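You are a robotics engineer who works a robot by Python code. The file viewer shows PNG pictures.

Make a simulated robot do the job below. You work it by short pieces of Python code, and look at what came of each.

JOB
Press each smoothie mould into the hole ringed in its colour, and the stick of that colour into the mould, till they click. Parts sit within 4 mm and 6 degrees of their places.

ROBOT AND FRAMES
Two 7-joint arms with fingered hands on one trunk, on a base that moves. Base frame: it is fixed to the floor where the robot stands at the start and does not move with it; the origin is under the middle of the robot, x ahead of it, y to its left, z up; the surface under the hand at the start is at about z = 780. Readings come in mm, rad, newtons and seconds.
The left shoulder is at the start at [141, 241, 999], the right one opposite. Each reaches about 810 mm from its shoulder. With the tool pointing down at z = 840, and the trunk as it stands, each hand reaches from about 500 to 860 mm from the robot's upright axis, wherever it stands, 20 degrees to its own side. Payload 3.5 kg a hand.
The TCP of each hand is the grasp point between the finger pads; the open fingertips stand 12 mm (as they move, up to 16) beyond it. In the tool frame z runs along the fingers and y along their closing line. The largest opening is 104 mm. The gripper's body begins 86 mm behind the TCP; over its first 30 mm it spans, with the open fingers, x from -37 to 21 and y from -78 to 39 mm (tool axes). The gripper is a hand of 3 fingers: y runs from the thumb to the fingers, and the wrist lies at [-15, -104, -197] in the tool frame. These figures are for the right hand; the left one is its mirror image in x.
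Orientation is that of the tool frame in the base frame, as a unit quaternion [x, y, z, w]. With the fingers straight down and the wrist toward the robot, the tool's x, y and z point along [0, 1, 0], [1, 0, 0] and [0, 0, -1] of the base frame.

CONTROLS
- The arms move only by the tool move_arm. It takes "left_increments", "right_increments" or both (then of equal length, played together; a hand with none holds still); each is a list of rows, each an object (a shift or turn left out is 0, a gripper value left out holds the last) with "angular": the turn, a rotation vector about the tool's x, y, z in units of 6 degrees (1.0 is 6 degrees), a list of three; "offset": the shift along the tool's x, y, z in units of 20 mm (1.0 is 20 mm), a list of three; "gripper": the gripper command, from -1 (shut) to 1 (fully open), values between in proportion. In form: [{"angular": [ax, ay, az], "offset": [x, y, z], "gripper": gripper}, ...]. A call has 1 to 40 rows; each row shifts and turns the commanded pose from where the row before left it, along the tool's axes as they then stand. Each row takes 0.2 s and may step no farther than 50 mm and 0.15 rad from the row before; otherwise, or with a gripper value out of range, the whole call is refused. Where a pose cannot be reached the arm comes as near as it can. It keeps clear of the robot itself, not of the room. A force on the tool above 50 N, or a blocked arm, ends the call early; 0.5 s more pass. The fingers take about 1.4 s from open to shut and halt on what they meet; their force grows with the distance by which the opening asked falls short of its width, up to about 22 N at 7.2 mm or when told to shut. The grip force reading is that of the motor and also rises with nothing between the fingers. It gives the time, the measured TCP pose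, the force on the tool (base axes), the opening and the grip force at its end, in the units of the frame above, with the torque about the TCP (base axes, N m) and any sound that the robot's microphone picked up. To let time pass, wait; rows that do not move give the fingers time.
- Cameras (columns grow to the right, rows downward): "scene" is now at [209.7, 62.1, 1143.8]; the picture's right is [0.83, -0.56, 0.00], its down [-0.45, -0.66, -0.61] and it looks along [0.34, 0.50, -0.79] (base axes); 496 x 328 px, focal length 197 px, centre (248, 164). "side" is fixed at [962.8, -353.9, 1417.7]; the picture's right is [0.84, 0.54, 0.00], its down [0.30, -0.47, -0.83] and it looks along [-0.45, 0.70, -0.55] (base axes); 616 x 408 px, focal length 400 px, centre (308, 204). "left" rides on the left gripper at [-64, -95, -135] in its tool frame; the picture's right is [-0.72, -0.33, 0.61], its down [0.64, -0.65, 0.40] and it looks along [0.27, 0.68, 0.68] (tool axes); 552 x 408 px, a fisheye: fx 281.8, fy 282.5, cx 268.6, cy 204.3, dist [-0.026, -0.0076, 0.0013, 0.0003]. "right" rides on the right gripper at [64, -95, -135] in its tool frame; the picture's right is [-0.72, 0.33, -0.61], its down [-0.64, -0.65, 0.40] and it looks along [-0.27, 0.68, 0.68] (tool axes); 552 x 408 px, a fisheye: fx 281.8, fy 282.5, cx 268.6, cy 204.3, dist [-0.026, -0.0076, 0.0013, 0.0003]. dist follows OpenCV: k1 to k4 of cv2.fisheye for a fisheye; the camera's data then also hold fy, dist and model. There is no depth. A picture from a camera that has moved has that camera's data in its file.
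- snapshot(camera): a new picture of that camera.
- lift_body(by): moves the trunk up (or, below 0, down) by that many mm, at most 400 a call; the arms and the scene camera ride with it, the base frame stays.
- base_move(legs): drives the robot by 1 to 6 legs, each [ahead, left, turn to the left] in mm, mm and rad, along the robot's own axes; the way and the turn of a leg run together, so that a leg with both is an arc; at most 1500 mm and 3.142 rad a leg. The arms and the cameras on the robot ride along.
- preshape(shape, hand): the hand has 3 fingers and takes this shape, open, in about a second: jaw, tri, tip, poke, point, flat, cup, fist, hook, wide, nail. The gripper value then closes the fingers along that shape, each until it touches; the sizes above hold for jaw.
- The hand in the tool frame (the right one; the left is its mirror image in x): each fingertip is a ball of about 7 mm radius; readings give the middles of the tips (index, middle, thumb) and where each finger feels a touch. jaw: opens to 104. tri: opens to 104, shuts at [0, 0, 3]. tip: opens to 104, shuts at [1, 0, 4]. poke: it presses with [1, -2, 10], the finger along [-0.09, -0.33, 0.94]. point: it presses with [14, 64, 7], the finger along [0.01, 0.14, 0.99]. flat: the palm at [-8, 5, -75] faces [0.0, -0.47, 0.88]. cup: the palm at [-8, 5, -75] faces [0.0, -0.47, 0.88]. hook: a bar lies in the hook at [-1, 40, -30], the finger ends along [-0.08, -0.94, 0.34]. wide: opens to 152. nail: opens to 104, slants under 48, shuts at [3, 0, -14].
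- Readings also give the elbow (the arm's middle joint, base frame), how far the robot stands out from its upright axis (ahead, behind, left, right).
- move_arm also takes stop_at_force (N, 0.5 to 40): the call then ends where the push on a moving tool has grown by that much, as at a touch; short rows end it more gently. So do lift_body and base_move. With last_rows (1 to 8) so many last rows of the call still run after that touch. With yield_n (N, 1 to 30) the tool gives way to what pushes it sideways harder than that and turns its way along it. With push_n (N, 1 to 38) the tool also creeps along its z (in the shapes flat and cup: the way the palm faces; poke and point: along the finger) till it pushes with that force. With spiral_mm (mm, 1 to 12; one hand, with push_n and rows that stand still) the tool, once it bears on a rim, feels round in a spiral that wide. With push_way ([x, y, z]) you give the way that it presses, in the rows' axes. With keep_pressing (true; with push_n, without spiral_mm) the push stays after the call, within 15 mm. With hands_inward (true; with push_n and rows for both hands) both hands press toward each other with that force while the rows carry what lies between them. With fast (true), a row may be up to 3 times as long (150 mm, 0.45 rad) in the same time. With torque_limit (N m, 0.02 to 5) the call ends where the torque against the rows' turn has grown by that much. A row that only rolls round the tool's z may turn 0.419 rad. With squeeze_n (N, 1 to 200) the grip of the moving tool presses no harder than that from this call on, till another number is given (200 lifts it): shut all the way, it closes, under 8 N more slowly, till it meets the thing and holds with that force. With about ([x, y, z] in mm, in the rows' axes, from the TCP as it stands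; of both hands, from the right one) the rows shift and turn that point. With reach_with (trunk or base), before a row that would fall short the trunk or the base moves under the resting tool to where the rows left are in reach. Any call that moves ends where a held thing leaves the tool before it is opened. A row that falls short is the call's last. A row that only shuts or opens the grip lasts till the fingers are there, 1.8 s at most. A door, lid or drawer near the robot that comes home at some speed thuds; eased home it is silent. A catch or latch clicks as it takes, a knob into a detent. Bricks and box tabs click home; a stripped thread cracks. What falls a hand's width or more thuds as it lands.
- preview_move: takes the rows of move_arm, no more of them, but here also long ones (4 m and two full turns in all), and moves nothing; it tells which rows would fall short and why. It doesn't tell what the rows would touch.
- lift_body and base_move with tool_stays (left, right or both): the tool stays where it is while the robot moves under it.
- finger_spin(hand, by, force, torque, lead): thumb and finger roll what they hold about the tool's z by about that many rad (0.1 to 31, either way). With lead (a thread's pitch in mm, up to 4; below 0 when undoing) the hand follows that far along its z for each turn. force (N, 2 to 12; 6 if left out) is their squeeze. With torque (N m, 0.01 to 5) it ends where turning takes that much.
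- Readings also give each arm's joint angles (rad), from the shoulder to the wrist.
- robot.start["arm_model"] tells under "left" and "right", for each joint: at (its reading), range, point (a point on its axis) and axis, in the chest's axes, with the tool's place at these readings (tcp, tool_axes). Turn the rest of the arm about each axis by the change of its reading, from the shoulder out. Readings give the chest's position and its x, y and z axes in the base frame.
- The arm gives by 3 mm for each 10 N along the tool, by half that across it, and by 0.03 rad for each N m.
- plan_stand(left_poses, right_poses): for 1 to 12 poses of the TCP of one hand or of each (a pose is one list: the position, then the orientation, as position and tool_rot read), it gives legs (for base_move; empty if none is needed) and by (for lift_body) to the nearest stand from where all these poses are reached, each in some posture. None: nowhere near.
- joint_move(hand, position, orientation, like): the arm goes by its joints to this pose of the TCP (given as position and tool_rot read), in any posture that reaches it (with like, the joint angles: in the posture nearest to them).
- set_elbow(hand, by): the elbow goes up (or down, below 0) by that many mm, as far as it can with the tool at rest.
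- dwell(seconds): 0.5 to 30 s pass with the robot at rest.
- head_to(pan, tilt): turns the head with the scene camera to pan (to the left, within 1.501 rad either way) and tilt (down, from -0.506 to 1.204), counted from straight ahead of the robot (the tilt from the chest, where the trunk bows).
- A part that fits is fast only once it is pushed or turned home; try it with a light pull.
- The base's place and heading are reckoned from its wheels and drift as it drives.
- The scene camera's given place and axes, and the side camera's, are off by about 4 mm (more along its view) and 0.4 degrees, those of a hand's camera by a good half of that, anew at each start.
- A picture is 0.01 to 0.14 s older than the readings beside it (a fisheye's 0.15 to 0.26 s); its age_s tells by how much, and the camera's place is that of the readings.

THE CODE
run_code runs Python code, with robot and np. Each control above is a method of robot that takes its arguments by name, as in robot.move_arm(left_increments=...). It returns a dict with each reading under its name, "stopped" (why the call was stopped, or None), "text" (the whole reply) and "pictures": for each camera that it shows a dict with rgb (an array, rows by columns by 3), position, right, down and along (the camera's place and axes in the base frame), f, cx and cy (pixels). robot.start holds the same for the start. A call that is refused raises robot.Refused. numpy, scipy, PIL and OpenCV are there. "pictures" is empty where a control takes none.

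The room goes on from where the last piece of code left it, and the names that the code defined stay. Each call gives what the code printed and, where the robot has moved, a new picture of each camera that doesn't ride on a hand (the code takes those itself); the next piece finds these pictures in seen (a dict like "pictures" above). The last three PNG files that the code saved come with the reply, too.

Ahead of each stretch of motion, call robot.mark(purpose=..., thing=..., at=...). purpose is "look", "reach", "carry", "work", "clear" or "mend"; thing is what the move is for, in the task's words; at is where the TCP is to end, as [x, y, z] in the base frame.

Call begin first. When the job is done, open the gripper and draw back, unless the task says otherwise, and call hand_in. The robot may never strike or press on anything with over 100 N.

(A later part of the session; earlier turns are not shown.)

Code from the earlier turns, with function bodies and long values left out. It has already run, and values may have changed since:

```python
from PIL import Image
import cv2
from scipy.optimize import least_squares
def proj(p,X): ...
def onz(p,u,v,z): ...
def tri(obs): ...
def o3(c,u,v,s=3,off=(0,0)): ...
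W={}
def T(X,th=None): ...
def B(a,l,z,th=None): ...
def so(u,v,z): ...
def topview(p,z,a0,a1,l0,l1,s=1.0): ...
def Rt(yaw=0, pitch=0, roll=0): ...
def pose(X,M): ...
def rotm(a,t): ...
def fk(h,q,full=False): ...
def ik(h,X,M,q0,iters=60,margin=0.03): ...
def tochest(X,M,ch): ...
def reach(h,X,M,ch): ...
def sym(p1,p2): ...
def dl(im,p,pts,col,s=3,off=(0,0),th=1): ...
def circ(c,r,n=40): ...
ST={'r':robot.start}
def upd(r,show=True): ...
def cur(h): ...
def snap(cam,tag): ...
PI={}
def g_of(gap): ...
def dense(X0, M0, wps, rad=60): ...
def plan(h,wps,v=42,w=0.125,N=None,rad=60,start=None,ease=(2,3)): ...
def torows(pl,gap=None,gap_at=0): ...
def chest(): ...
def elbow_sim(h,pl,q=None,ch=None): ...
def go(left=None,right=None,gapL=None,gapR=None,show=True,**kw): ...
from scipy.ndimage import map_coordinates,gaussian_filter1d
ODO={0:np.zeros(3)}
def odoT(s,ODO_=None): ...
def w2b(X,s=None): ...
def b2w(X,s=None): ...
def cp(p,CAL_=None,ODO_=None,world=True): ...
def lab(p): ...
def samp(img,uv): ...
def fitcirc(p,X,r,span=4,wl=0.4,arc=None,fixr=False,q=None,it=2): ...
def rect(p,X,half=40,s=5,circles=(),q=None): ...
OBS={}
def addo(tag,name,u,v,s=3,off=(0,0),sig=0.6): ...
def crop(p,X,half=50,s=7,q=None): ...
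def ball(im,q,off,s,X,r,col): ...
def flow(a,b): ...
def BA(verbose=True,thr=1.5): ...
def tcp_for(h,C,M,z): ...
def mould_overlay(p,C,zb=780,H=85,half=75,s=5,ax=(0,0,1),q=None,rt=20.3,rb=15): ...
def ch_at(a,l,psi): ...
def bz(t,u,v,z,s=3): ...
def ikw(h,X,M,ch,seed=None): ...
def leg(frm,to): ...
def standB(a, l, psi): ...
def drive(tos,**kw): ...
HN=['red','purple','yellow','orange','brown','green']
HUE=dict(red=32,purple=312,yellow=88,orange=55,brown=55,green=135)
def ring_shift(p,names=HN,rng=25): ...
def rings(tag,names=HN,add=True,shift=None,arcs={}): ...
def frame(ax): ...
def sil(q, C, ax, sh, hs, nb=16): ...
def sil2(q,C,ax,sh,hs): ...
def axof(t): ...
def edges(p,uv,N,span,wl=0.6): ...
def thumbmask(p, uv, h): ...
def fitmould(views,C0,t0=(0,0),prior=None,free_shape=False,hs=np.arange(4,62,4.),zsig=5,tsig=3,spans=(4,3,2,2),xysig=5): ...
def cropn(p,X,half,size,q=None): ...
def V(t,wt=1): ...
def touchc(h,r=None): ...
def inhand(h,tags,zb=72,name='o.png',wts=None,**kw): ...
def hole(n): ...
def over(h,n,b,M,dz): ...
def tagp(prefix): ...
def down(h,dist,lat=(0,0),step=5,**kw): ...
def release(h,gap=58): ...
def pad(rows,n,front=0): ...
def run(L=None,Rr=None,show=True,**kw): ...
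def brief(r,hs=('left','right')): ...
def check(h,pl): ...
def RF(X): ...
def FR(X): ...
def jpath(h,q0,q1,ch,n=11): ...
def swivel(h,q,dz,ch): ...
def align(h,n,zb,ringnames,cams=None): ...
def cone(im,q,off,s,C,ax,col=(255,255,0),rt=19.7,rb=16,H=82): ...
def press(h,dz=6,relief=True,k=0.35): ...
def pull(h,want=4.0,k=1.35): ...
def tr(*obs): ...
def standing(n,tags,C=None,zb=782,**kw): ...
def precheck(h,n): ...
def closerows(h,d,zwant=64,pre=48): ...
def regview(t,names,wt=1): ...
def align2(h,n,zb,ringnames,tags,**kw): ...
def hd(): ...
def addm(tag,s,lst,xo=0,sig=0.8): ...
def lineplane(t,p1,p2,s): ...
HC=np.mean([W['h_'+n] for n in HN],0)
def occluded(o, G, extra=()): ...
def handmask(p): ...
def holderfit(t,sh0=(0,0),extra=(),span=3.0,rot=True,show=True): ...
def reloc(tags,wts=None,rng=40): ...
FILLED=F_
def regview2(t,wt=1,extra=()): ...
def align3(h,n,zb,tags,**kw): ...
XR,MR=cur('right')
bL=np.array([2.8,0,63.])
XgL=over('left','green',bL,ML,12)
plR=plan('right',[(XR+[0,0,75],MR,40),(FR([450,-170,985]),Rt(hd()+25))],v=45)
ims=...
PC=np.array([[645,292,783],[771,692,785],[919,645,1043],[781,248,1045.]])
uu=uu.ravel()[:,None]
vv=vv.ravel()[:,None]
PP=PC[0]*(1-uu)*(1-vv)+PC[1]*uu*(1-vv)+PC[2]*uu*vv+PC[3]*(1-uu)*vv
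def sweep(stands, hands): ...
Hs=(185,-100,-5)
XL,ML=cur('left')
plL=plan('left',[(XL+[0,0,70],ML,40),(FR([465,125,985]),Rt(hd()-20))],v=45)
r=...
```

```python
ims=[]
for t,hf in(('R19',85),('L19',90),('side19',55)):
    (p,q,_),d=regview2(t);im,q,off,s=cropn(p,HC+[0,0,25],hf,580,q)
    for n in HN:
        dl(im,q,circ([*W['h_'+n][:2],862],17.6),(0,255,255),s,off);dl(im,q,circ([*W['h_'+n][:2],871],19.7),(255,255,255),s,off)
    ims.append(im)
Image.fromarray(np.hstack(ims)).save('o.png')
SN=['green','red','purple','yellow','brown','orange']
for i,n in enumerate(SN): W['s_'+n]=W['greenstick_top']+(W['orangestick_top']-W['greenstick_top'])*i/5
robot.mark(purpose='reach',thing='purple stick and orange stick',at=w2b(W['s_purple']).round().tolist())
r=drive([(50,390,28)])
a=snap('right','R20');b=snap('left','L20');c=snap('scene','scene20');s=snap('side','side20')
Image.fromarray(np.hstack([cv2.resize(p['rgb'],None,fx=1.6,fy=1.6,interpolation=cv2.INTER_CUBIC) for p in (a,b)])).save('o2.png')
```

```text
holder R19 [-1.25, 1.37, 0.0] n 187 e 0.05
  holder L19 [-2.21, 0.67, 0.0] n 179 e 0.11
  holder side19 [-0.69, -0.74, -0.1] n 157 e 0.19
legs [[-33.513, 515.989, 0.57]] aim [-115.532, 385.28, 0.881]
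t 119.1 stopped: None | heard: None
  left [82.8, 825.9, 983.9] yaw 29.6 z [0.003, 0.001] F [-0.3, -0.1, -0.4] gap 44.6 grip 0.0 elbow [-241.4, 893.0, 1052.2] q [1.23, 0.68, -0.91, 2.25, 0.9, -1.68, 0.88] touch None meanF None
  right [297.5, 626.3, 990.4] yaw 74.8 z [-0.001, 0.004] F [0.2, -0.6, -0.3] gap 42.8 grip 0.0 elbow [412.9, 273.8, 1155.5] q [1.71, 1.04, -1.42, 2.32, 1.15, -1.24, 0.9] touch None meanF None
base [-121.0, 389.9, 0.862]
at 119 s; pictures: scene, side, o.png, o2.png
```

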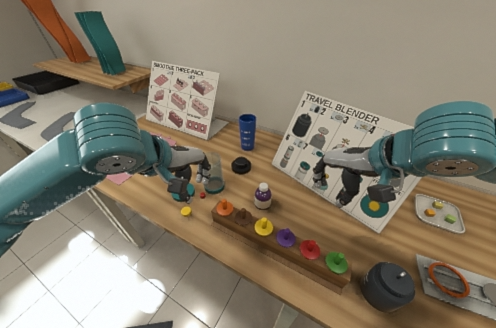

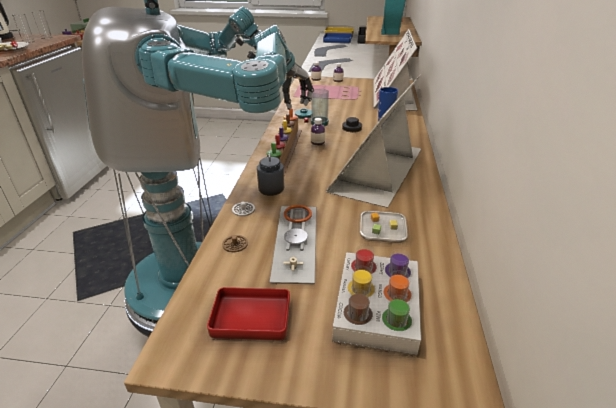

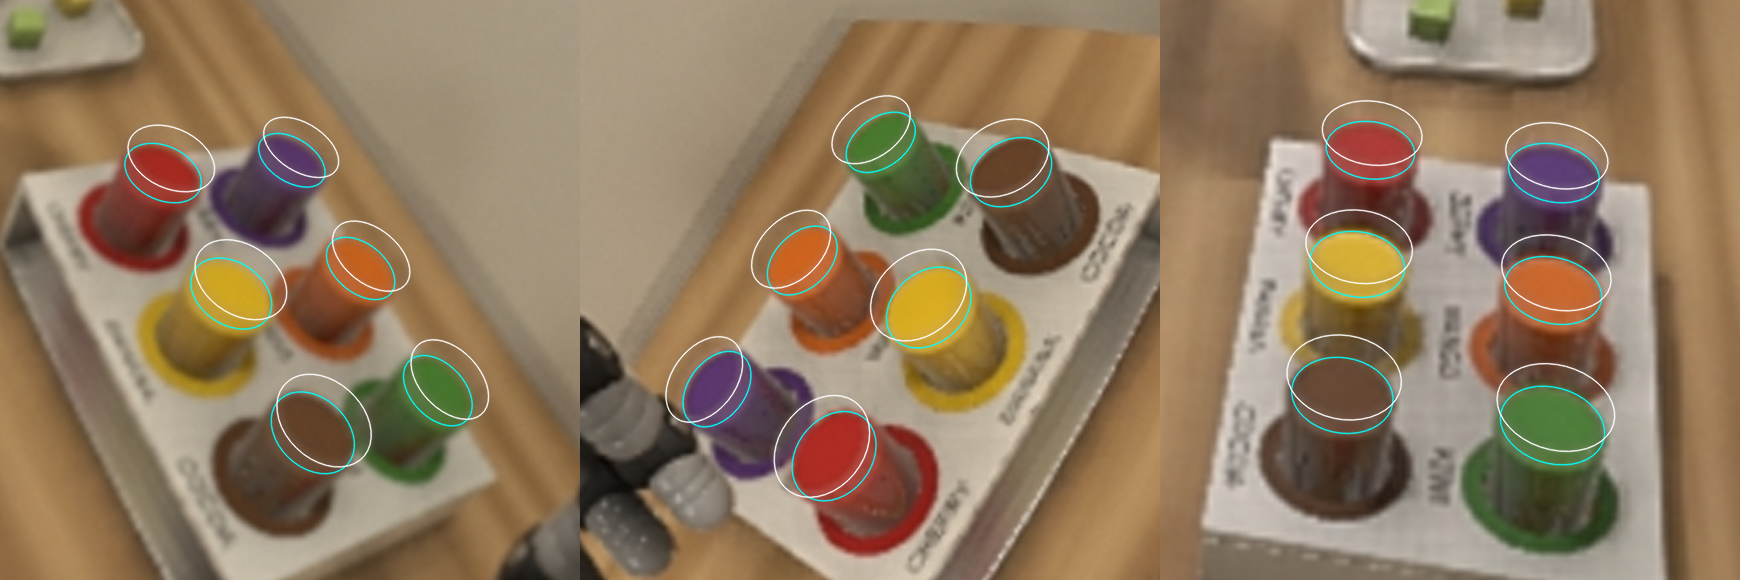

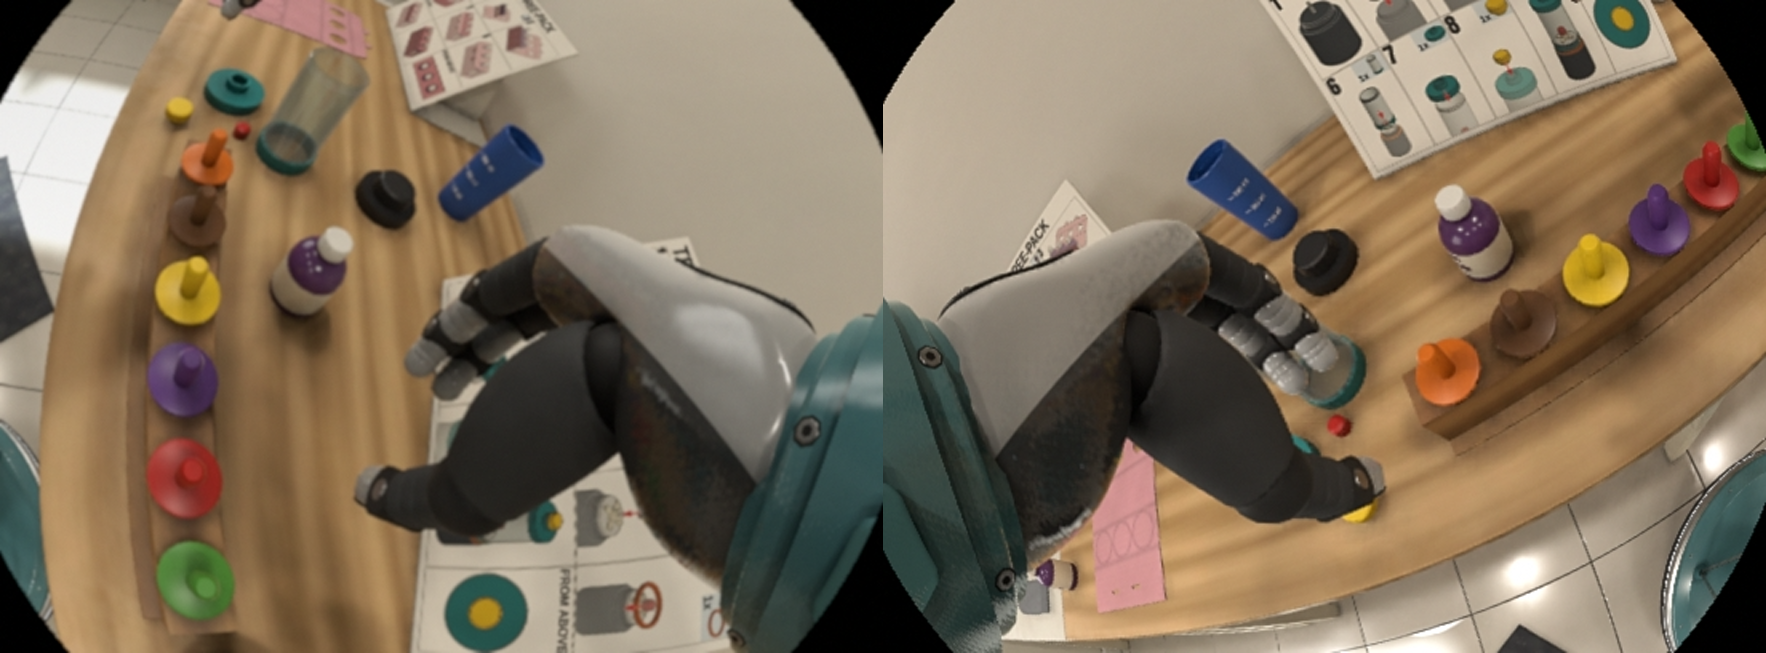

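```python
addm('R20',1.6,[('ball',242,131),('ycap',179,108),('knob',238,77),('bottle',337,241),('blue',522,143),('black',388,185),('p2_br',413,112),('orangestick_top',219,135),('greenstick_top',206,588),('jar',343,68),
   ('s_purple',190,364),('s_red',194,472),('s_yellow',198,264),('l_orange',206,164),('l_brown',197,220),('l_yellow',188,292),('l_purple',183,379),('l_red',185,478),('l_green',196,580)])
addm('L20',1.6,[('ball',1339,425),('bottle',1451,198),('blue',1210,161),('black',1320,252),('p_bl',1376,179),('stand_corner',1677,60),('orangestick_top',1427,353),
   ('s_purple',1657,191),('s_red',1712,148),('s_yellow',1589,243),('l_orange',1448,372),('l_brown',1523,323),('l_yellow',1596,273),('l_purple',1660,227),('l_red',1711,183)],883)
addm('R12',1.6,[('l_orange',75,345),('l_brown',116,429),('l_yellow',169,516),('l_purple',229,595),('s_yellow',176,513)])
addm('L12',1.6,[('l_orange',1714,237)],883);addm('left0',3,[('l_green',953,1132)])
BA(thr=2,verbose=False);print(ODO[5])
for t in ('R20','L20','R12'):
    for n in SN:
        if (t,'l_'+n) in OBS:
            c,r_,e,k=fitcirc(PI[t],W['l_'+n],24,2.5);print(t,n,np.round(c-W['l_'+n],1)[:2],'%.1f %.2f'%(r_,e),end='; ')
            if e<.35:OBS[(t,'l_'+n)]=(*proj(cp(PI[t]),c),0.4)
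print();BA(thr=2,verbose=False);print(ODO[5])
W['s_orange']=W['orangestick_top'];W['s_green']=W['greenstick_top']
for n in SN:print(n,T(W['l_'+n]),T(W['s_'+n]),w2b(W['l_'+n]))
print('handle r',[round(fitcirc(PI['R20'],W['s_'+n],6.5,2,wl=1)[1],1) for n in('red','purple','green')])
Image.fromarray(np.hstack([cropn(PI[t],W['l_'+n]+[0,0,10],hf,440)[0] for t,n,hf in(('R20','orange',26),('R20','yellow',30),('L20','red',26),('L20','orange',30))])).save('o.png')
```

```text
[-1.7 -7.2  3.6]
R20 green [-0.2 -0.5] 24.4 0.12; R20 red [-0.5  0. ] 24.4 0.12; R20 purple [0.5 0.7] 24.4 0.17; R20 yellow [-0.   0.7] 24.4 0.11; R20 brown [-0.4  0.9] 24.1 0.36; R20 orange [-0.1  1.2] 24.1 0.25; L20 red [ 0.9 -0.7] 24.5 0.22; L20 purple [ 1.9 -0.4] 24.4 0.16; L20 yellow [0.9 0.1] 24.4 0.14; L20 brown [1.  0.5] 24.0 0.26; L20 orange [0.9 1.2] 24.4 0.13; R12 purple [-0.1 -0.3] 24.3 0.15; R12 yellow [-0.6  0.4] 24.3 0.08; R12 brown [-0.2  0.2] 24.1 0.38; R12 orange [-0.5  1.2] 24.4 0.18; 
[-1.8 -7.3  3.6]
green [460.6 400.8 845.8] [460.9 400.5 880.4] [260.1 541.8 845.8]
red [461.1 463.4 847.1] [461.9 462.7 880.8] [237.6 600.3 847.1]
purple [461.7 525.6 847.1] [462.2 523.7 880.4] [215.5 658.4 847.1]
yellow [462.3 587.4 848. ] [462.6 587.4 882.8] [193.5 716.2 848. ]
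brown [463.6 649.2 847.7] [463.6 648.  880.2] [172.1 774.1 847.7]
orange [464.  711.5 846.7] [464.4 711.  880.3] [149.6 832.3 846.7]
handle r [np.float64(6.0), np.float64(7.5), np.float64(5.4)]
at 119 s; pictures: o.png
```

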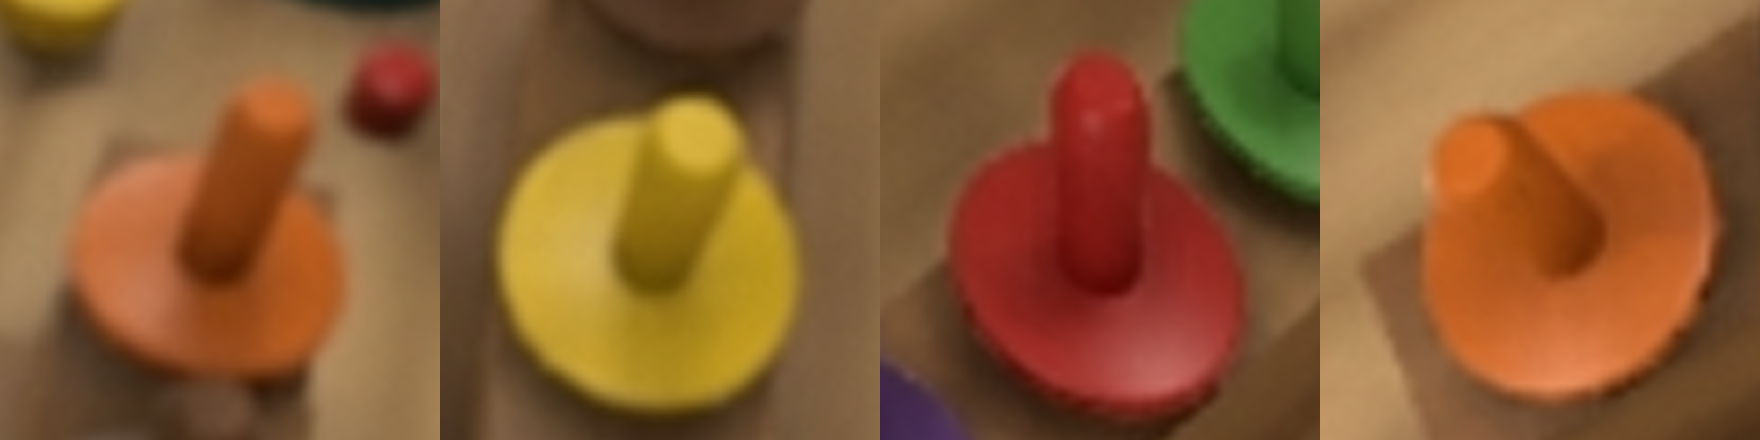

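```python
def tyaw(t): return Rt(25+t-ODO[ST['stand']][2])
def stick_overlay(p,C,ax=np.array([0,0,1.]),half=60,size=520,q=None):
    im,q,off,s=cropn(p,C+[0,0,2],half,size,q);e1,e2=frame(ax);t=np.linspace(0,2*np.pi,50)[:,None]
    for hh,rr,c in((0,24.3,(255,255,0)),(34,6.5,(0,255,255)),(2.5,6.5,(0,255,255))):dl(im,q,C+ax*hh+rr*(np.cos(t)*e1+np.sin(t)*e2),c,s,off)
    return im
def lidarc(p,C,q=None,R_=24.3,ax=np.array([0,0,1.]),span=3):
    # edge points of the lid's rim not hidden by the own hand
    q=cp(p) if q is None else q;th=np.radians(np.arange(0,360,5.));e1,e2=frame(ax);U=np.cos(th)[:,None]*e1+np.sin(th)[:,None]*e2
    rr=np.arange(R_-span,R_+span,.15);G=C+U[:,None]*rr[None,:,None];uv=proj(q,G);v=samp(lab(p),uv)*[.4,1,1]
    g=np.linalg.norm(gaussian_filter1d(v,4,axis=1,order=1,mode='nearest'),axis=-1);k=g.argmax(1)
    cin=np.hypot(v[:,0,1],v[:,0,2]);ok=(k>1)&(k<len(rr)-2)&(cin>9)
    return G[np.arange(len(th)),k][ok],uv[np.arange(len(th)),k][ok]
def stickcheck(h,n):
    p=snap(h,h+tagp('')+'s');C=W['l_'+n].copy();C[2]=846.8
    for sp in(4,2.5,1.5):
        E,uv=lidarc(p,C,span=sp);u=uv[:,0] if h=='right' else 2*268.6-uv[:,0];m=u<262
        f=least_squares(lambda v:np.hypot(*(E[m,:2]-v).T)-24.3,C[:2],loss='soft_l1',f_scale=.2);C[:2]=f.x
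    X,M=cur(h);d=M.T@(w2b(C)-X);print(h,n,'lid in tool',d,'moved by',C[:2]-W['l_'+n][:2],m.sum(),'%.2f'%np.median(abs(f.fun)))
    return d,stick_overlay(p,C)
def reach_sticks(nR,nL,yR=42,yL=3,gap=38):
    MR,ML=tyaw(yR),tyaw(yL)
    gR=w2b(W['l_'+nR]);gL=w2b(W['l_'+nL]);gR=np.r_[gR[:2],864]+MR[:,0]*1.5;gL=np.r_[gL[:2],864]-ML[:,0]*1.5
    plR=plan('right',[([gR[0],gR[1],935],MR,35),(gR,MR)],v=36);plL=plan('left',[([gL[0],gL[1],935],ML,35),(gL,ML)],v=36)
    N=max(len(plR['X']),len(plL['X']))
    plR=plan('right',[([gR[0],gR[1],935],MR,35),(gR,MR)],N=N);plL=plan('left',[([gL[0],gL[1],935],ML,35),(gL,ML)],N=N)
    assert check('right',plR) and check('left',plL)
    robot.mark(purpose='reach',thing=nR+' stick and '+nL+' stick',at=gR.round().tolist())
    go(plL,plR,gap,gap)
    dR,i1=stickcheck('right',nR);dL,i2=stickcheck('left',nL);Image.fromarray(np.hstack([i1,i2])).save('o.png');return dR,dL
dR,dL=reach_sticks('purple','orange')
```

```text
sim right 8 err 0.1 elbow end [ 516.   176.4 1084.9] min z 1085 q [1.46, 0.66, -1.67, 2.31, 0.58, -1.44, 1.48]
 sim left 8 err 0.1 elbow end [ 168.7  875.6 1001.7] min z 1002 q [1.07, 0.55, -1.1, 1.95, 0.64, -1.35, 0.74]
t 121.1 stopped: None | heard: None
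  left [152.2, 833.3, 862.1] yaw 24.3 z [-0.004, -0.002] F [-0.5, 0.8, -0.1] gap 36.9 grip 0.2 elbow [-214.0, 864.3, 1000.0] q [1.07, 0.54, -1.08, 1.94, 0.64, -1.37, 0.73] touch None meanF None
  right [214.0, 658.1, 864.0] yaw 63.7 z [-0.002, 0.0] F [0.3, -0.2, 0.7] gap 37.9 grip 0.2 elbow [394.3, 379.1, 1077.8] q [1.45, 0.67, -1.65, 2.32, 0.59, -1.45, 1.47] touch None meanF None
right purple lid in tool [-2.8 -2.3 17.2] moved by [ 0.2 -3.5] 38 0.14
left orange lid in tool [-1.6 -3.7 15.3] moved by [-0.1 -2.1] 44 0.15
at 121 s; pictures: scene, side, o.png
```

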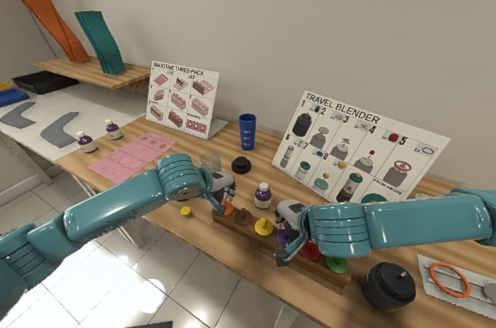

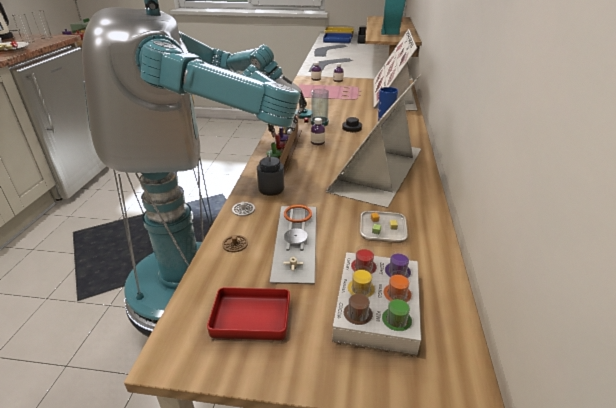

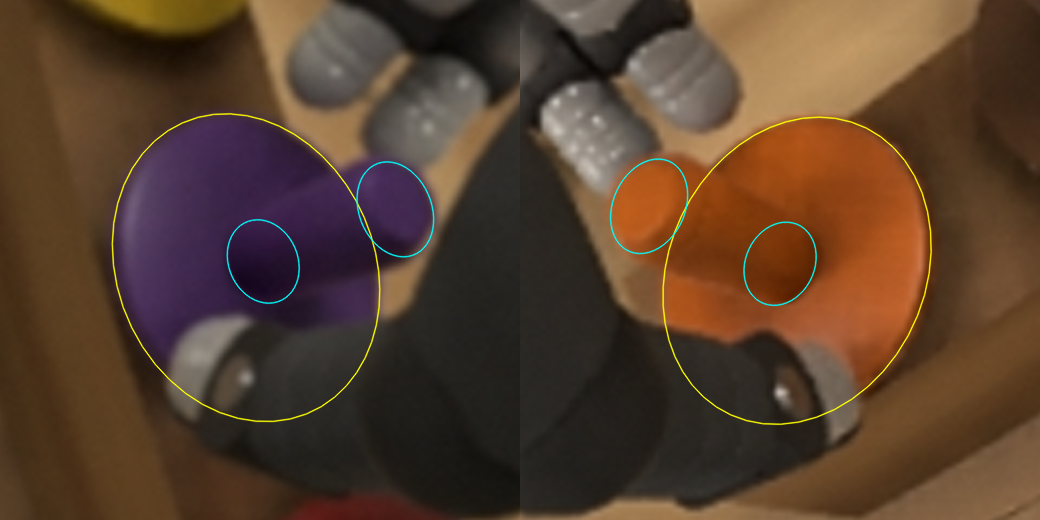

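```python
def close_sticks(dR,dL):
    def rows(h,d):
        ox=-1.7 if h=='right' else 1.7
        return [dict(offset=[(d[0]-ox)/20,(d[1]+0.3)/20,(d[2]-17)/20]),dict(gripper=-1),dict()]
    r=run(rows('left',dL),rows('right',dR));print(r['left_fingertips'],r['right_fingertips'])
    return r
r=close_sticks(dR,dL)
d1,i1=stickcheck('right','purple');d2,i2=stickcheck('left','orange');Image.fromarray(np.hstack([i1,i2])).save('o.png')
```

```text
t 123.4 stopped: None | heard: None
  left [148.5, 827.4, 864.3] yaw 24.3 z [-0.004, -0.002] F [-0.2, 0.1, -0.6] gap 6.1 grip 15.7 elbow [-215.6, 863.9, 999.4] q [1.07, 0.54, -1.08, 1.96, 0.64, -1.38, 0.74] touch [[-2.3, 9.0, 3.8], [8.3, 5.8, 3.5], [1.1, -5.7, 2.6]] meanF [-0.2, 0.42, -0.05]
  right [214.5, 656.3, 864.1] yaw 63.5 z [-0.004, 0.001] F [0.1, 0.3, 0.5] gap 6.7 grip 15.0 elbow [397.0, 373.7, 1082.6] q [1.46, 0.68, -1.66, 2.32, 0.58, -1.45, 1.48] touch [[3.4, 4.7, 2.5], [-8.4, 5.2, 4.1], [-0.1, -7.0, 1.9]] meanF [0.34, 0.01, -0.18]
[[-6.2, 10.4, 4.1], [12.2, 9.0, 4.6], [-1.5, -10.0, 2.2]] [[6.6, 6.0, 3.2], [-10.7, 8.5, 3.3], [1.5, -10.8, 1.4]]
right purple lid in tool [-1.5  1.9 17.3] moved by [ 1.2 -0.9] 40 0.16
left orange lid in tool [ 1.6  3.7 17.5] moved by [ 1.7 -1.8] 45 0.15
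at 123 s; pictures: scene, side, o.png
```

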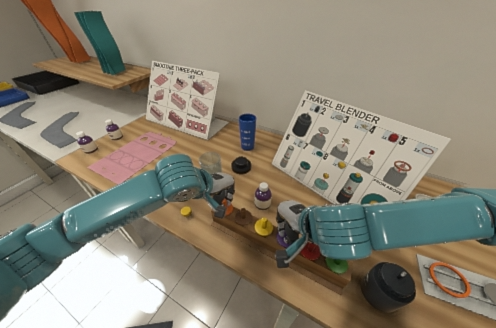

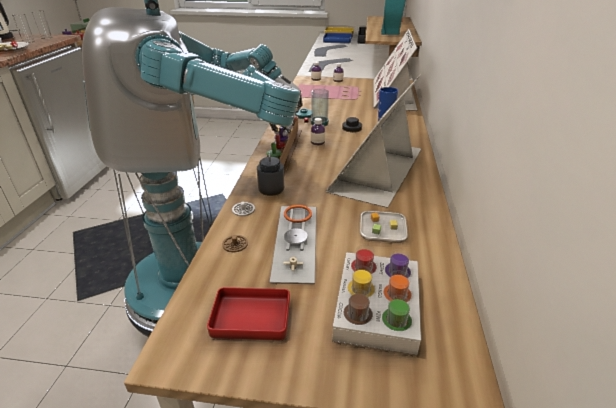

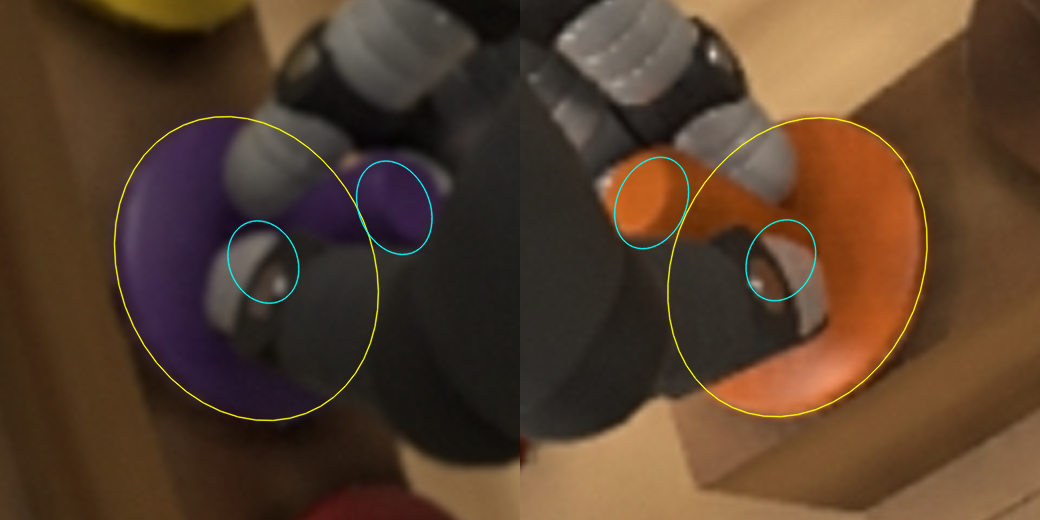

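```python
def lift_sticks(nR,nL):
    XL,ML=cur('left');XR,MR=cur('right')
    plR=plan('right',[(XR+[0,0,120],MR,40),(FR([455,-140,1005]),Rt(hd()+22))],v=32)
    plL=plan('left',[(XL+[0,0,120],ML,40),(FR([470,115,1005]),Rt(hd()-20))],N=len(plR['X']))
    assert check('right',plR) and check('left',plL)
    robot.mark(purpose='carry',thing=nR+' stick and '+nL+' stick',at=FR([455,-140,1005]).round().tolist())
    r=go(plL,plR);print(r['left_fingertips'],r['right_fingertips']);return r
r=lift_sticks('purple','orange')
a=snap('right','R21');b=snap('left','L21');c=snap('scene','scene21');s=snap('side','side21')
XL=b2w(cur('left')[0]);XR=b2w(cur('right')[0])
Image.fromarray(np.vstack([np.hstack([cropn(p,X-[0,0,28],hf,440)[0] for p,hf in zip(ps,(75,45,38))]) for X,ps in((XR,(a,b,c)),(XL,(b,a,c)))])).save('o.png')
```

```text
sim right 9 err 0.2 elbow end [ 504.   105.1 1159.6] min z 1089 q [1.73, 0.92, -1.38, 2.3, 1.14, -1.36, 1.02]
 sim left 9 err 0.1 elbow end [ 181.4  899.8 1059.4] min z 1001 q [1.29, 0.6, -0.88, 2.2, 0.92, -1.75, 0.89]
t 125.7 stopped: None | heard: None
  left [98.0, 820.6, 1006.3] yaw 29.2 z [0.007, 0.0] F [0.1, -0.2, 0.2] gap 6.0 grip 20.3 elbow [-217.1, 894.6, 1060.0] q [1.29, 0.61, -0.88, 2.22, 0.92, -1.75, 0.89] touch [[-3.0, 9.1, 4.0], [7.6, 6.0, 4.1], [1.3, -3.7, 2.5]] meanF None
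  right [282.6, 643.7, 1004.4] yaw 71.0 z [0.006, -0.003] F [-0.7, -0.3, 0.3] gap 6.7 grip 15.7 elbow [414.0, 309.2, 1157.2] q [1.72, 0.92, -1.36, 2.3, 1.14, -1.39, 1.03] touch [[3.3, 2.9, 2.7], [-8.9, 5.1, 2.8], [-0.7, -5.8, 2.0]] meanF None
[[-6.2, 10.4, 4.1], [12.2, 9.0, 4.6], [0.6, -9.4, 2.7]] [[6.6, 6.0, 3.2], [-12.1, 8.9, 4.0], [1.5, -10.8, 1.4]]
at 126 s; pictures: scene, side, o.png
```

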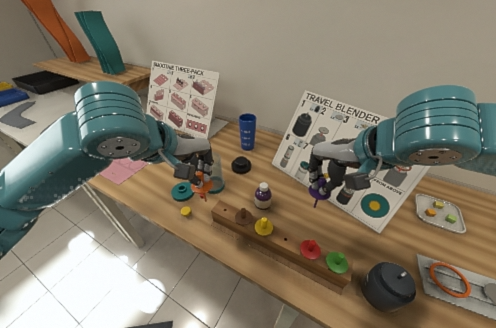

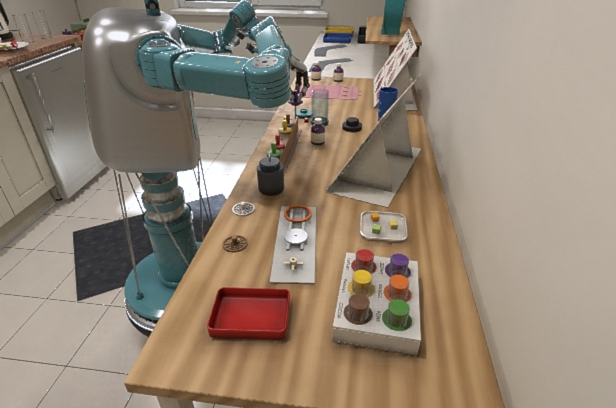

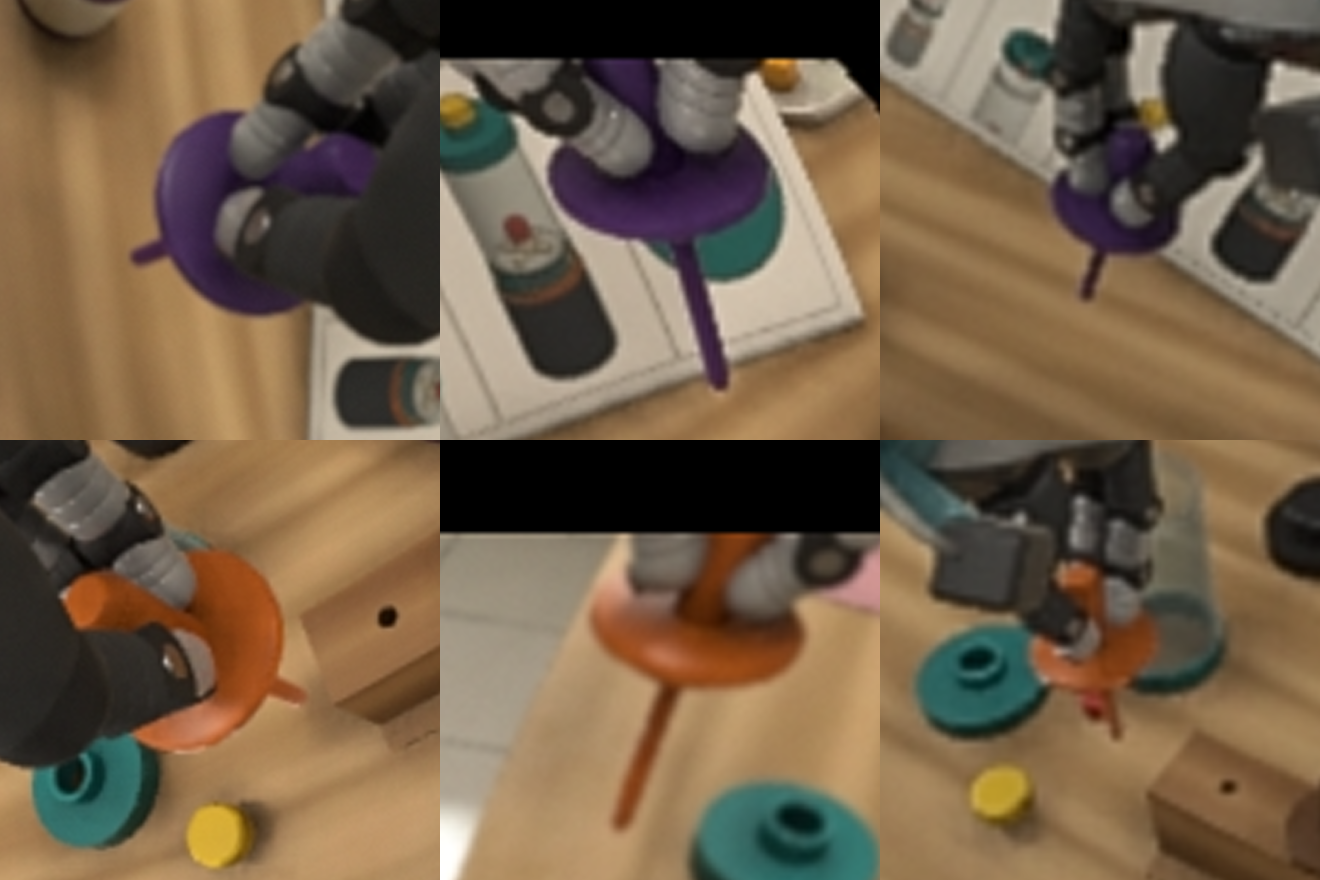

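```python
def cpix(p,X,hf,size,u,v):
    q=cp(p);c=np.round(proj(q,X)).astype(int);off=c-hf;s=size/(2*hf);return q,(u+.5)/s-.5+off[0],(v+.5)/s-.5+off[1]
def tool_of(h,Xw):
    X,M=cur(h);return M.T@(w2b(Xw)-X)
tipR=tri([cpix(a,XR-[0,0,28],75,440,135,258),cpix(b,XR-[0,0,28],45,440,719-440,386),cpix(c,XR-[0,0,28],38,440,1086-880,296)])
tipL=tri([cpix(b,XL-[0,0,28],75,440,302,700-440),cpix(a,XL-[0,0,28],45,440,620-440,826-440),cpix(c,XL-[0,0,28],38,440,1117-880,736-440)])
print(tool_of('right',tipR[0]),tipR[1],tool_of('left',tipL[0]),tipL[1])
def fitstick(h,views,C0,t0=(0,0),Ls=50,spans=(3,2,1.5),tsig=4,psig=3,size=440,sticks=True):
    x=np.r_[C0,t0].astype(float);x00=x.copy();th=np.radians(np.arange(0,360,6.));ds=np.arange(12,Ls-3,2.)
    def model(x):
        ax=axof(x[3:]);e1,e2=frame(ax);return x[:3]+24.0*(np.cos(th)[:,None]*e1+np.sin(th)[:,None]*e2),x[:3]-ds[:,None]*ax,ax
    for sp in spans:
        E=[];rim,stk,ax=model(x)
        for p,q,wt in views:
            L=lab(p);H_,W_=L.shape[:2];ppm=q['f']/np.linalg.norm(q['position']-x[:3])
            uv=proj(q,rim);tg=np.roll(uv,-1,0)-np.roll(uv,1,0);N=np.c_[tg[:,1],-tg[:,0]];N/=np.linalg.norm(N,axis=1)[:,None];N*=np.sign(((uv-proj(q,x[:3]))*N).sum(1))[:,None]
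            e,w=edges(p,uv,N,max(sp*ppm,1.5),0.4);cin=samp(L,e-N*max(1.5*ppm,1.5));chi=np.hypot(cin[:,1],cin[:,2])
            hue=np.degrees(np.arctan2(cin[:,2],cin[:,1]));hm=HUE[ST['hold'][h]];w=w*(chi>8)*(np.abs((hue-hm+180)%360-180)<20)
            if p['cam']==h: w=w*((uv[:,0] if h=='right' else 537.2-uv[:,0])<268)
            else:
                dv=q['position']-x[:3];w=w*(((rim-x[:3])@dv/np.linalg.norm(dv))>-8)
            w=w*(uv[:,1]>3)*(uv[:,1]<H_-3)*(uv[:,0]>3)*(uv[:,0]<W_-3)
            # thickness of the rim: silhouette lies a little outside
            dvn=(q['position']-x[:3]);dvn/=np.linalg.norm(dvn);azm=proj(q,x[:3]+ax)-proj(q,x[:3]);e=e-N*np.abs(N@azm)[:,None]*1.2
            us=proj(q,stk);t2=us[-1]-us[0];t2/=np.linalg.norm(t2);n2=np.array([t2[1],-t2[0]])
            d=q['position']-stk;tt=((x[:3]-stk)@ax)/(d@ax);vis=np.linalg.norm(stk+d*tt[:,None]-x[:3],axis=1)>30
            ss=np.arange(-(sp+1.5)*ppm,(sp+1.5)*ppm,.1);hw=2.4*q['f']/np.linalg.norm(q['position']-stk[-1])
            def prof(o):return samp(L,us[:,None]+n2*(ss[None,:,None]+o))*[.5,1,1]
            cen=(prof(-.5*hw)+prof(0)+prof(.5*hw))/3;sc=np.minimum(np.linalg.norm(cen-prof(-hw-1.2),axis=-1),np.linalg.norm(cen-prof(hw+1.2),axis=-1))
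            sc=gaussian_filter1d(sc,4,axis=1,mode='nearest');k=sc.argmax(1);ws=np.minimum(sc.max(1)/8,1)*vis*(k>0)*(k<len(ss)-1)*sticks
            E.append((e,w*wt,N,us+n2*ss[k][:,None],ws*wt*1.5,n2))
        def res(x):
            rim,stk,ax=model(x);out=[]
            for (p,q,wt),(e,w,N,es,ws,n2) in zip(views,E):
                out+=[w*((proj(q,rim)-e)*N).sum(1)/.6,ws*((proj(q,stk)-es)@n2)/.6]
            return np.concatenate(out+[(x-x00)/np.r_[psig,psig,psig,np.radians(tsig),np.radians(tsig)]])
        f=least_squares(res,x,loss='soft_l1',f_scale=1,x_scale=[1,1,1,.01,.01]);x=f.x
    ims=[];rim,stk,ax=model(x)
    for (p,q,wt),(e,w,N,es,ws,n2) in zip(views,E):
        half=int(52*q['f']/np.linalg.norm(q['position']-x[:3]));im,q,off,s=cropn(p,x[:3]-ax*10,half,size,q)
        dl(im,q,np.vstack([rim,rim[:1]]),(255,255,0),s,off);dl(im,q,[x[:3]+ax*34,x[:3]-ax*Ls],(0,255,255),s,off);dl(im,q,circ(x[:3]+ax*34,6.5),(0,255,255),s,off)
        for pt,ww in zip(np.vstack([e,es]),np.r_[w,ws]):
            if ww>0.1:cv2.circle(im,tuple(np.round((pt-off+.5)*s-.5).astype(int).tolist()),2,(0,255,0),-1)
        ims.append(im)
    return x,np.hstack(ims)
def stick_inhand(h,tags,c0=None,a0=None,**kw):
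    X,M=cur(h);Xw=b2w(X);Mw=odoT(ST['stand'])[0]@M
    c0=np.array([-1.5 if h=='right' else 2,2.5,17.3]) if c0 is None else c0;aw=Mw@(np.array([0,0,-1.]) if a0 is None else a0)
    x,im=fitstick(h,[V(t,1 if PI[t]['cam']==h else .6) for t in tags],Xw+Mw@c0,aw[:2]/aw[2],**kw)
    c=Mw.T@(x[:3]-Xw);ax=Mw.T@axof(x[3:]);print(h,'lid in tool',c,'axis',np.round(ax,3).tolist(),'tilt %.1f'%np.degrees(np.arccos(-ax[2])),'tip',c-ax*50);return c,ax,im
ST['hold']=dict(right='purple',left='orange')
def a_from(tip,c):v=c-tip;return v/np.linalg.norm(v)
cR,aR,i1=stick_inhand('right',['R21','L21','scene21'],a0=a_from(tool_of('right',tipR[0]),np.array([-1.5,1.9,17.3])))
cL,aL,i2=stick_inhand('left',['L21','R21','scene21'],a0=a_from(tool_of('left',tipL[0]),np.array([1.6,3.7,17.5])))
Image.fromarray(np.vstack([i1,i2])).save('o.png')
```

```text
[-0.6 -3.1 72. ] [[0.2, 1.3], [-0.3, -0.6], [-0.6, 0.0]] [ 2.7  2.  77. ] [[-0.7, -0.2], [-1.3, 1.0], [0.0, -0.5]]
right lid in tool [-0.7 -0.8 13.9] axis [0.017, 0.062, -0.998] tilt 3.7 tip [-1.6 -3.9 63.8]
left lid in tool [ 2.4  2.8 17.8] axis [-0.013, -0.016, -1.0] tilt 1.2 tip [ 3.   3.6 67.8]
at 126 s; pictures: o.png
```

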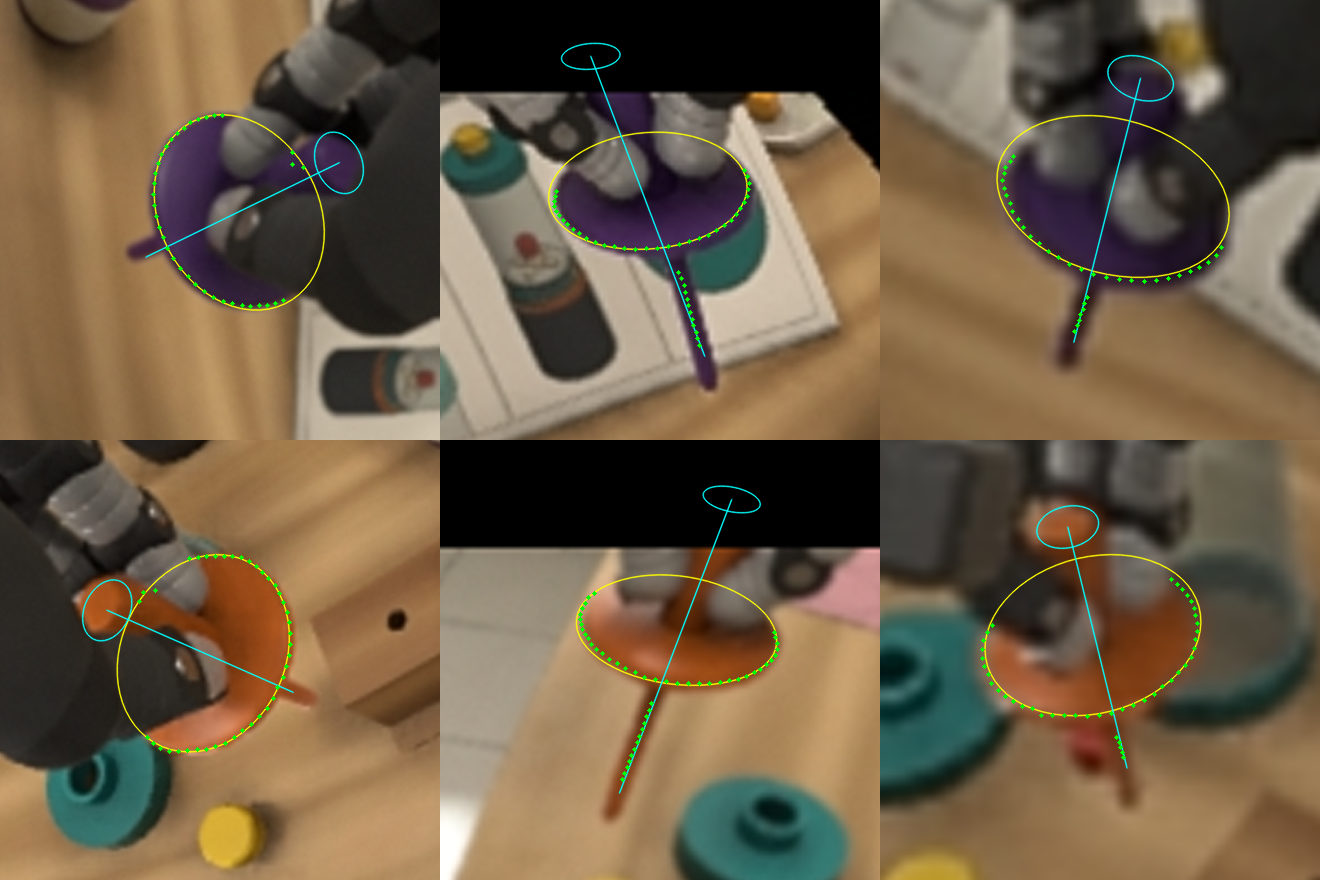

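```python
def fitstick(h,views,C0,t0=(0,0),Ls=58,spans=(3,2,1.5),tsig=4,psig=3,size=440,sticks=True,vsig=2.0):
    nv=len(views);x=np.r_[C0,t0,np.zeros(2*nv)].astype(float);x00=x.copy();th=np.radians(np.arange(0,360,6.));ds=np.arange(12,Ls-2,1.5)
    def model(x):
        ax=axof(x[3:5]);e1,e2=frame(ax);return x[:3]+24.2*(np.cos(th)[:,None]*e1+np.sin(th)[:,None]*e2),x[:3]-ds[:,None]*ax,ax
    ppms=[q['f']/np.linalg.norm(q['position']-x[:3]) for p,q,wt in views]
    sg=np.r_[psig,psig,psig,np.radians(tsig),np.radians(tsig),np.repeat([0.01 if p['cam']==h else vsig*pm for (p,q,wt),pm in zip(views,ppms)],2)]
    for sp in spans:
        E=[];rim,stk,ax=model(x)
        for i,(p,q,wt) in enumerate(views):
            L=lab(p);H_,W_=L.shape[:2];ppm=ppms[i];o2=x[5+2*i:7+2*i]
            uv=proj(q,rim)+o2;tg=np.roll(uv,-1,0)-np.roll(uv,1,0);N=np.c_[tg[:,1],-tg[:,0]];N/=np.linalg.norm(N,axis=1)[:,None];N*=np.sign(((uv-uv.mean(0))*N).sum(1))[:,None]
            e,w=edges(p,uv,N,max(sp*ppm,1.5),0.4);cin=samp(L,e-N*max(1.5*ppm,1.5));chi=np.hypot(cin[:,1],cin[:,2])
            hue=np.degrees(np.arctan2(cin[:,2],cin[:,1]));hm=HUE[ST['hold'][h]];w=w*(chi>7)*(np.abs((hue-hm+180)%360-180)<22)
            if p['cam']==h: w=w*((uv[:,0] if h=='right' else 537.2-uv[:,0])<268)
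            else:
                dv=q['position']-x[:3];w=w*(((rim-x[:3])@dv/np.linalg.norm(dv))>-8)
            w=w*(uv[:,1]>3)*(uv[:,1]<H_-3)*(uv[:,0]>3)*(uv[:,0]<W_-3)
            azm=proj(q,x[:3]+ax)-proj(q,x[:3]);e=e-N*np.abs(N@azm)[:,None]*0.8
            us=proj(q,stk)+o2;t2=us[-1]-us[0];t2/=np.linalg.norm(t2);n2=np.array([t2[1],-t2[0]])
            d=q['position']-stk;tt=((x[:3]-stk)@ax)/(d@ax);vis=np.linalg.norm(stk+d*tt[:,None]-x[:3],axis=1)>29
            ss=np.arange(-(sp+1.5)*ppm,(sp+1.5)*ppm,.1);hw=2.4*q['f']/np.linalg.norm(q['position']-stk[-1])
            def prof(o):return samp(L,us[:,None]+n2*(ss[None,:,None]+o))*[.5,1,1]
            cen=(prof(-.5*hw)+prof(0)+prof(.5*hw))/3;sc=np.minimum(np.linalg.norm(cen-prof(-hw-1.2),axis=-1),np.linalg.norm(cen-prof(hw+1.2),axis=-1))
            sc=gaussian_filter1d(sc,4,axis=1,mode='nearest');k=sc.argmax(1);ws=np.minimum(sc.max(1)/8,1)*vis*(k>0)*(k<len(ss)-1)*sticks
            E.append((e,w*wt,N,us+n2*ss[k][:,None],ws*wt*1.3,n2))
        def res(x):
            rim,stk,ax=model(x);out=[]
            for i,((p,q,wt),(e,w,N,es,ws,n2)) in enumerate(zip(views,E)):
                o2=x[5+2*i:7+2*i];out+=[w*((proj(q,rim)+o2-e)*N).sum(1)/.6,ws*((proj(q,stk)+o2-es)@n2)/.6]
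            return np.concatenate(out+[(x-x00)/sg])
        f=least_squares(res,x,loss='soft_l1',f_scale=1,x_scale=np.r_[1,1,1,.01,.01,np.ones(2*nv)]);x=f.x
    ims=[];rim,stk,ax=model(x)
    for i,((p,q,wt),(e,w,N,es,ws,n2)) in enumerate(zip(views,E)):
        half=int(54*ppms[i]);im,q,off,s=cropn(p,x[:3]-ax*12,half,size,q);of=off-x[5+2*i:7+2*i]
        dl(im,q,np.vstack([rim,rim[:1]]),(255,255,0),s,of);dl(im,q,[x[:3]+ax*34,x[:3]-ax*Ls],(0,255,255),s,of);dl(im,q,circ(x[:3]+ax*34,6.5),(0,255,255),s,of)
        for pt,ww in zip(np.vstack([e,es]),np.r_[w,ws]):
            if ww>0.1:cv2.circle(im,tuple(np.round((pt-off+.5)*s-.5).astype(int).tolist()),2,(0,255,0),-1)
        ims.append(im)
    return x[:5],np.hstack(ims)
def stick_inhand(h,tags,c0=None,a0=None,**kw):
    X,M=cur(h);Xw=b2w(X);Mw=odoT(ST['stand'])[0]@M
    c0=np.array([-1.5 if h=='right' else 2,2.,16.5]) if c0 is None else c0;aw=Mw@(np.array([0,0,-1.]) if a0 is None else a0)
    x,im=fitstick(h,[V(t,1 if PI[t]['cam']==h else .7) for t in tags],Xw+Mw@c0,aw[:2]/aw[2],**kw)
    c=Mw.T@(x[:3]-Xw);ax=Mw.T@axof(x[3:]);print(h,'lid in tool',c,'axis',np.round(ax,3).tolist(),'tilt %.1f'%np.degrees(np.arccos(-ax[2])),'tip',c-ax*58);return c,ax,im
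cR,aR,i1=stick_inhand('right',['R21','L21','scene21'],cR,aR);cL,aL,i2=stick_inhand('left',['L21','R21','scene21'],cL,aL)
robot.mark(purpose='carry',thing='purple stick and orange stick',at=B(630,-270,1005).round().tolist())
r=drive([(180,-95,-4)])
a=snap('right','R22');b=snap('left','L22');c=snap('scene','scene22');s=snap('side','side22')
reloc(['R22','L22'])
cR,aR,i1=stick_inhand('right',['R22','side22','scene22'],cR,aR);cL,aL,i2=stick_inhand('left',['L22','side22','scene22'],cL,aL)
Image.fromarray(np.vstack([i1,i2])).save('o.png')
```

```text
right lid in tool [-2.3  2.  19.3] axis [0.002, 0.016, -1.0] tilt 0.9 tip [-2.4  1.1 77.3]
left lid in tool [ 2.3  2.9 18.9] axis [0.007, 0.012, -1.0] tilt 0.8 tip [ 1.9  2.2 76.9]
legs [[24.702, -516.733, -0.558]] aim [180.018, -22.241, 0.304]
t 128.7 stopped: None | heard: None
  left [588.7, 234.5, 1004.8] yaw -2.6 z [0.004, -0.002] F [0.8, 0.5, -0.4] gap 5.2 grip 21.4 elbow [357.8, 462.2, 1057.9] q [1.29, 0.61, -0.88, 2.22, 0.92, -1.75, 0.89] touch [[-3.7, 8.7, 2.5], [8.1, 7.0, 4.4], [1.8, -3.7, 2.5]] meanF None
  right [651.1, -12.2, 1003.8] yaw 39.8 z [0.002, -0.005] F [0.4, 0.9, 0.1] gap 6.9 grip 15.6 elbow [589.2, -368.0, 1154.2] q [1.71, 0.92, -1.36, 2.31, 1.14, -1.38, 1.02] touch [[1.6, 4.4, 2.7], [-9.0, 4.7, 3.0], [-1.0, -7.7, 1.9]] meanF None
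base [173.1, -12.4, 0.315]
  holder R22 [-1.1, 3.43, 0.23] n 190 e 0.02
  holder L22 [-1.14, 1.7, 0.17] n 195 e 0.18
  holder R22 [0.02, 0.86, 0.04] n 190 e 0.01
  holder L22 [-0.01, -0.87, -0.03] n 195 e 0.18
odo [23.03, 11.28, 3.36] base [177.3 -83.9   0. ]
right lid in tool [-5.1  2.5 17.8] axis [0.009, 0.02, -1.0] tilt 1.3 tip [-5.6  1.3 75.8]
left lid in tool [ 3.7  1.9 18.1] axis [0.013, 0.033, -0.999] tilt 2.0 tip [ 2.9 -0.  76.1]
at 129 s; pictures: scene, side, o.png
```

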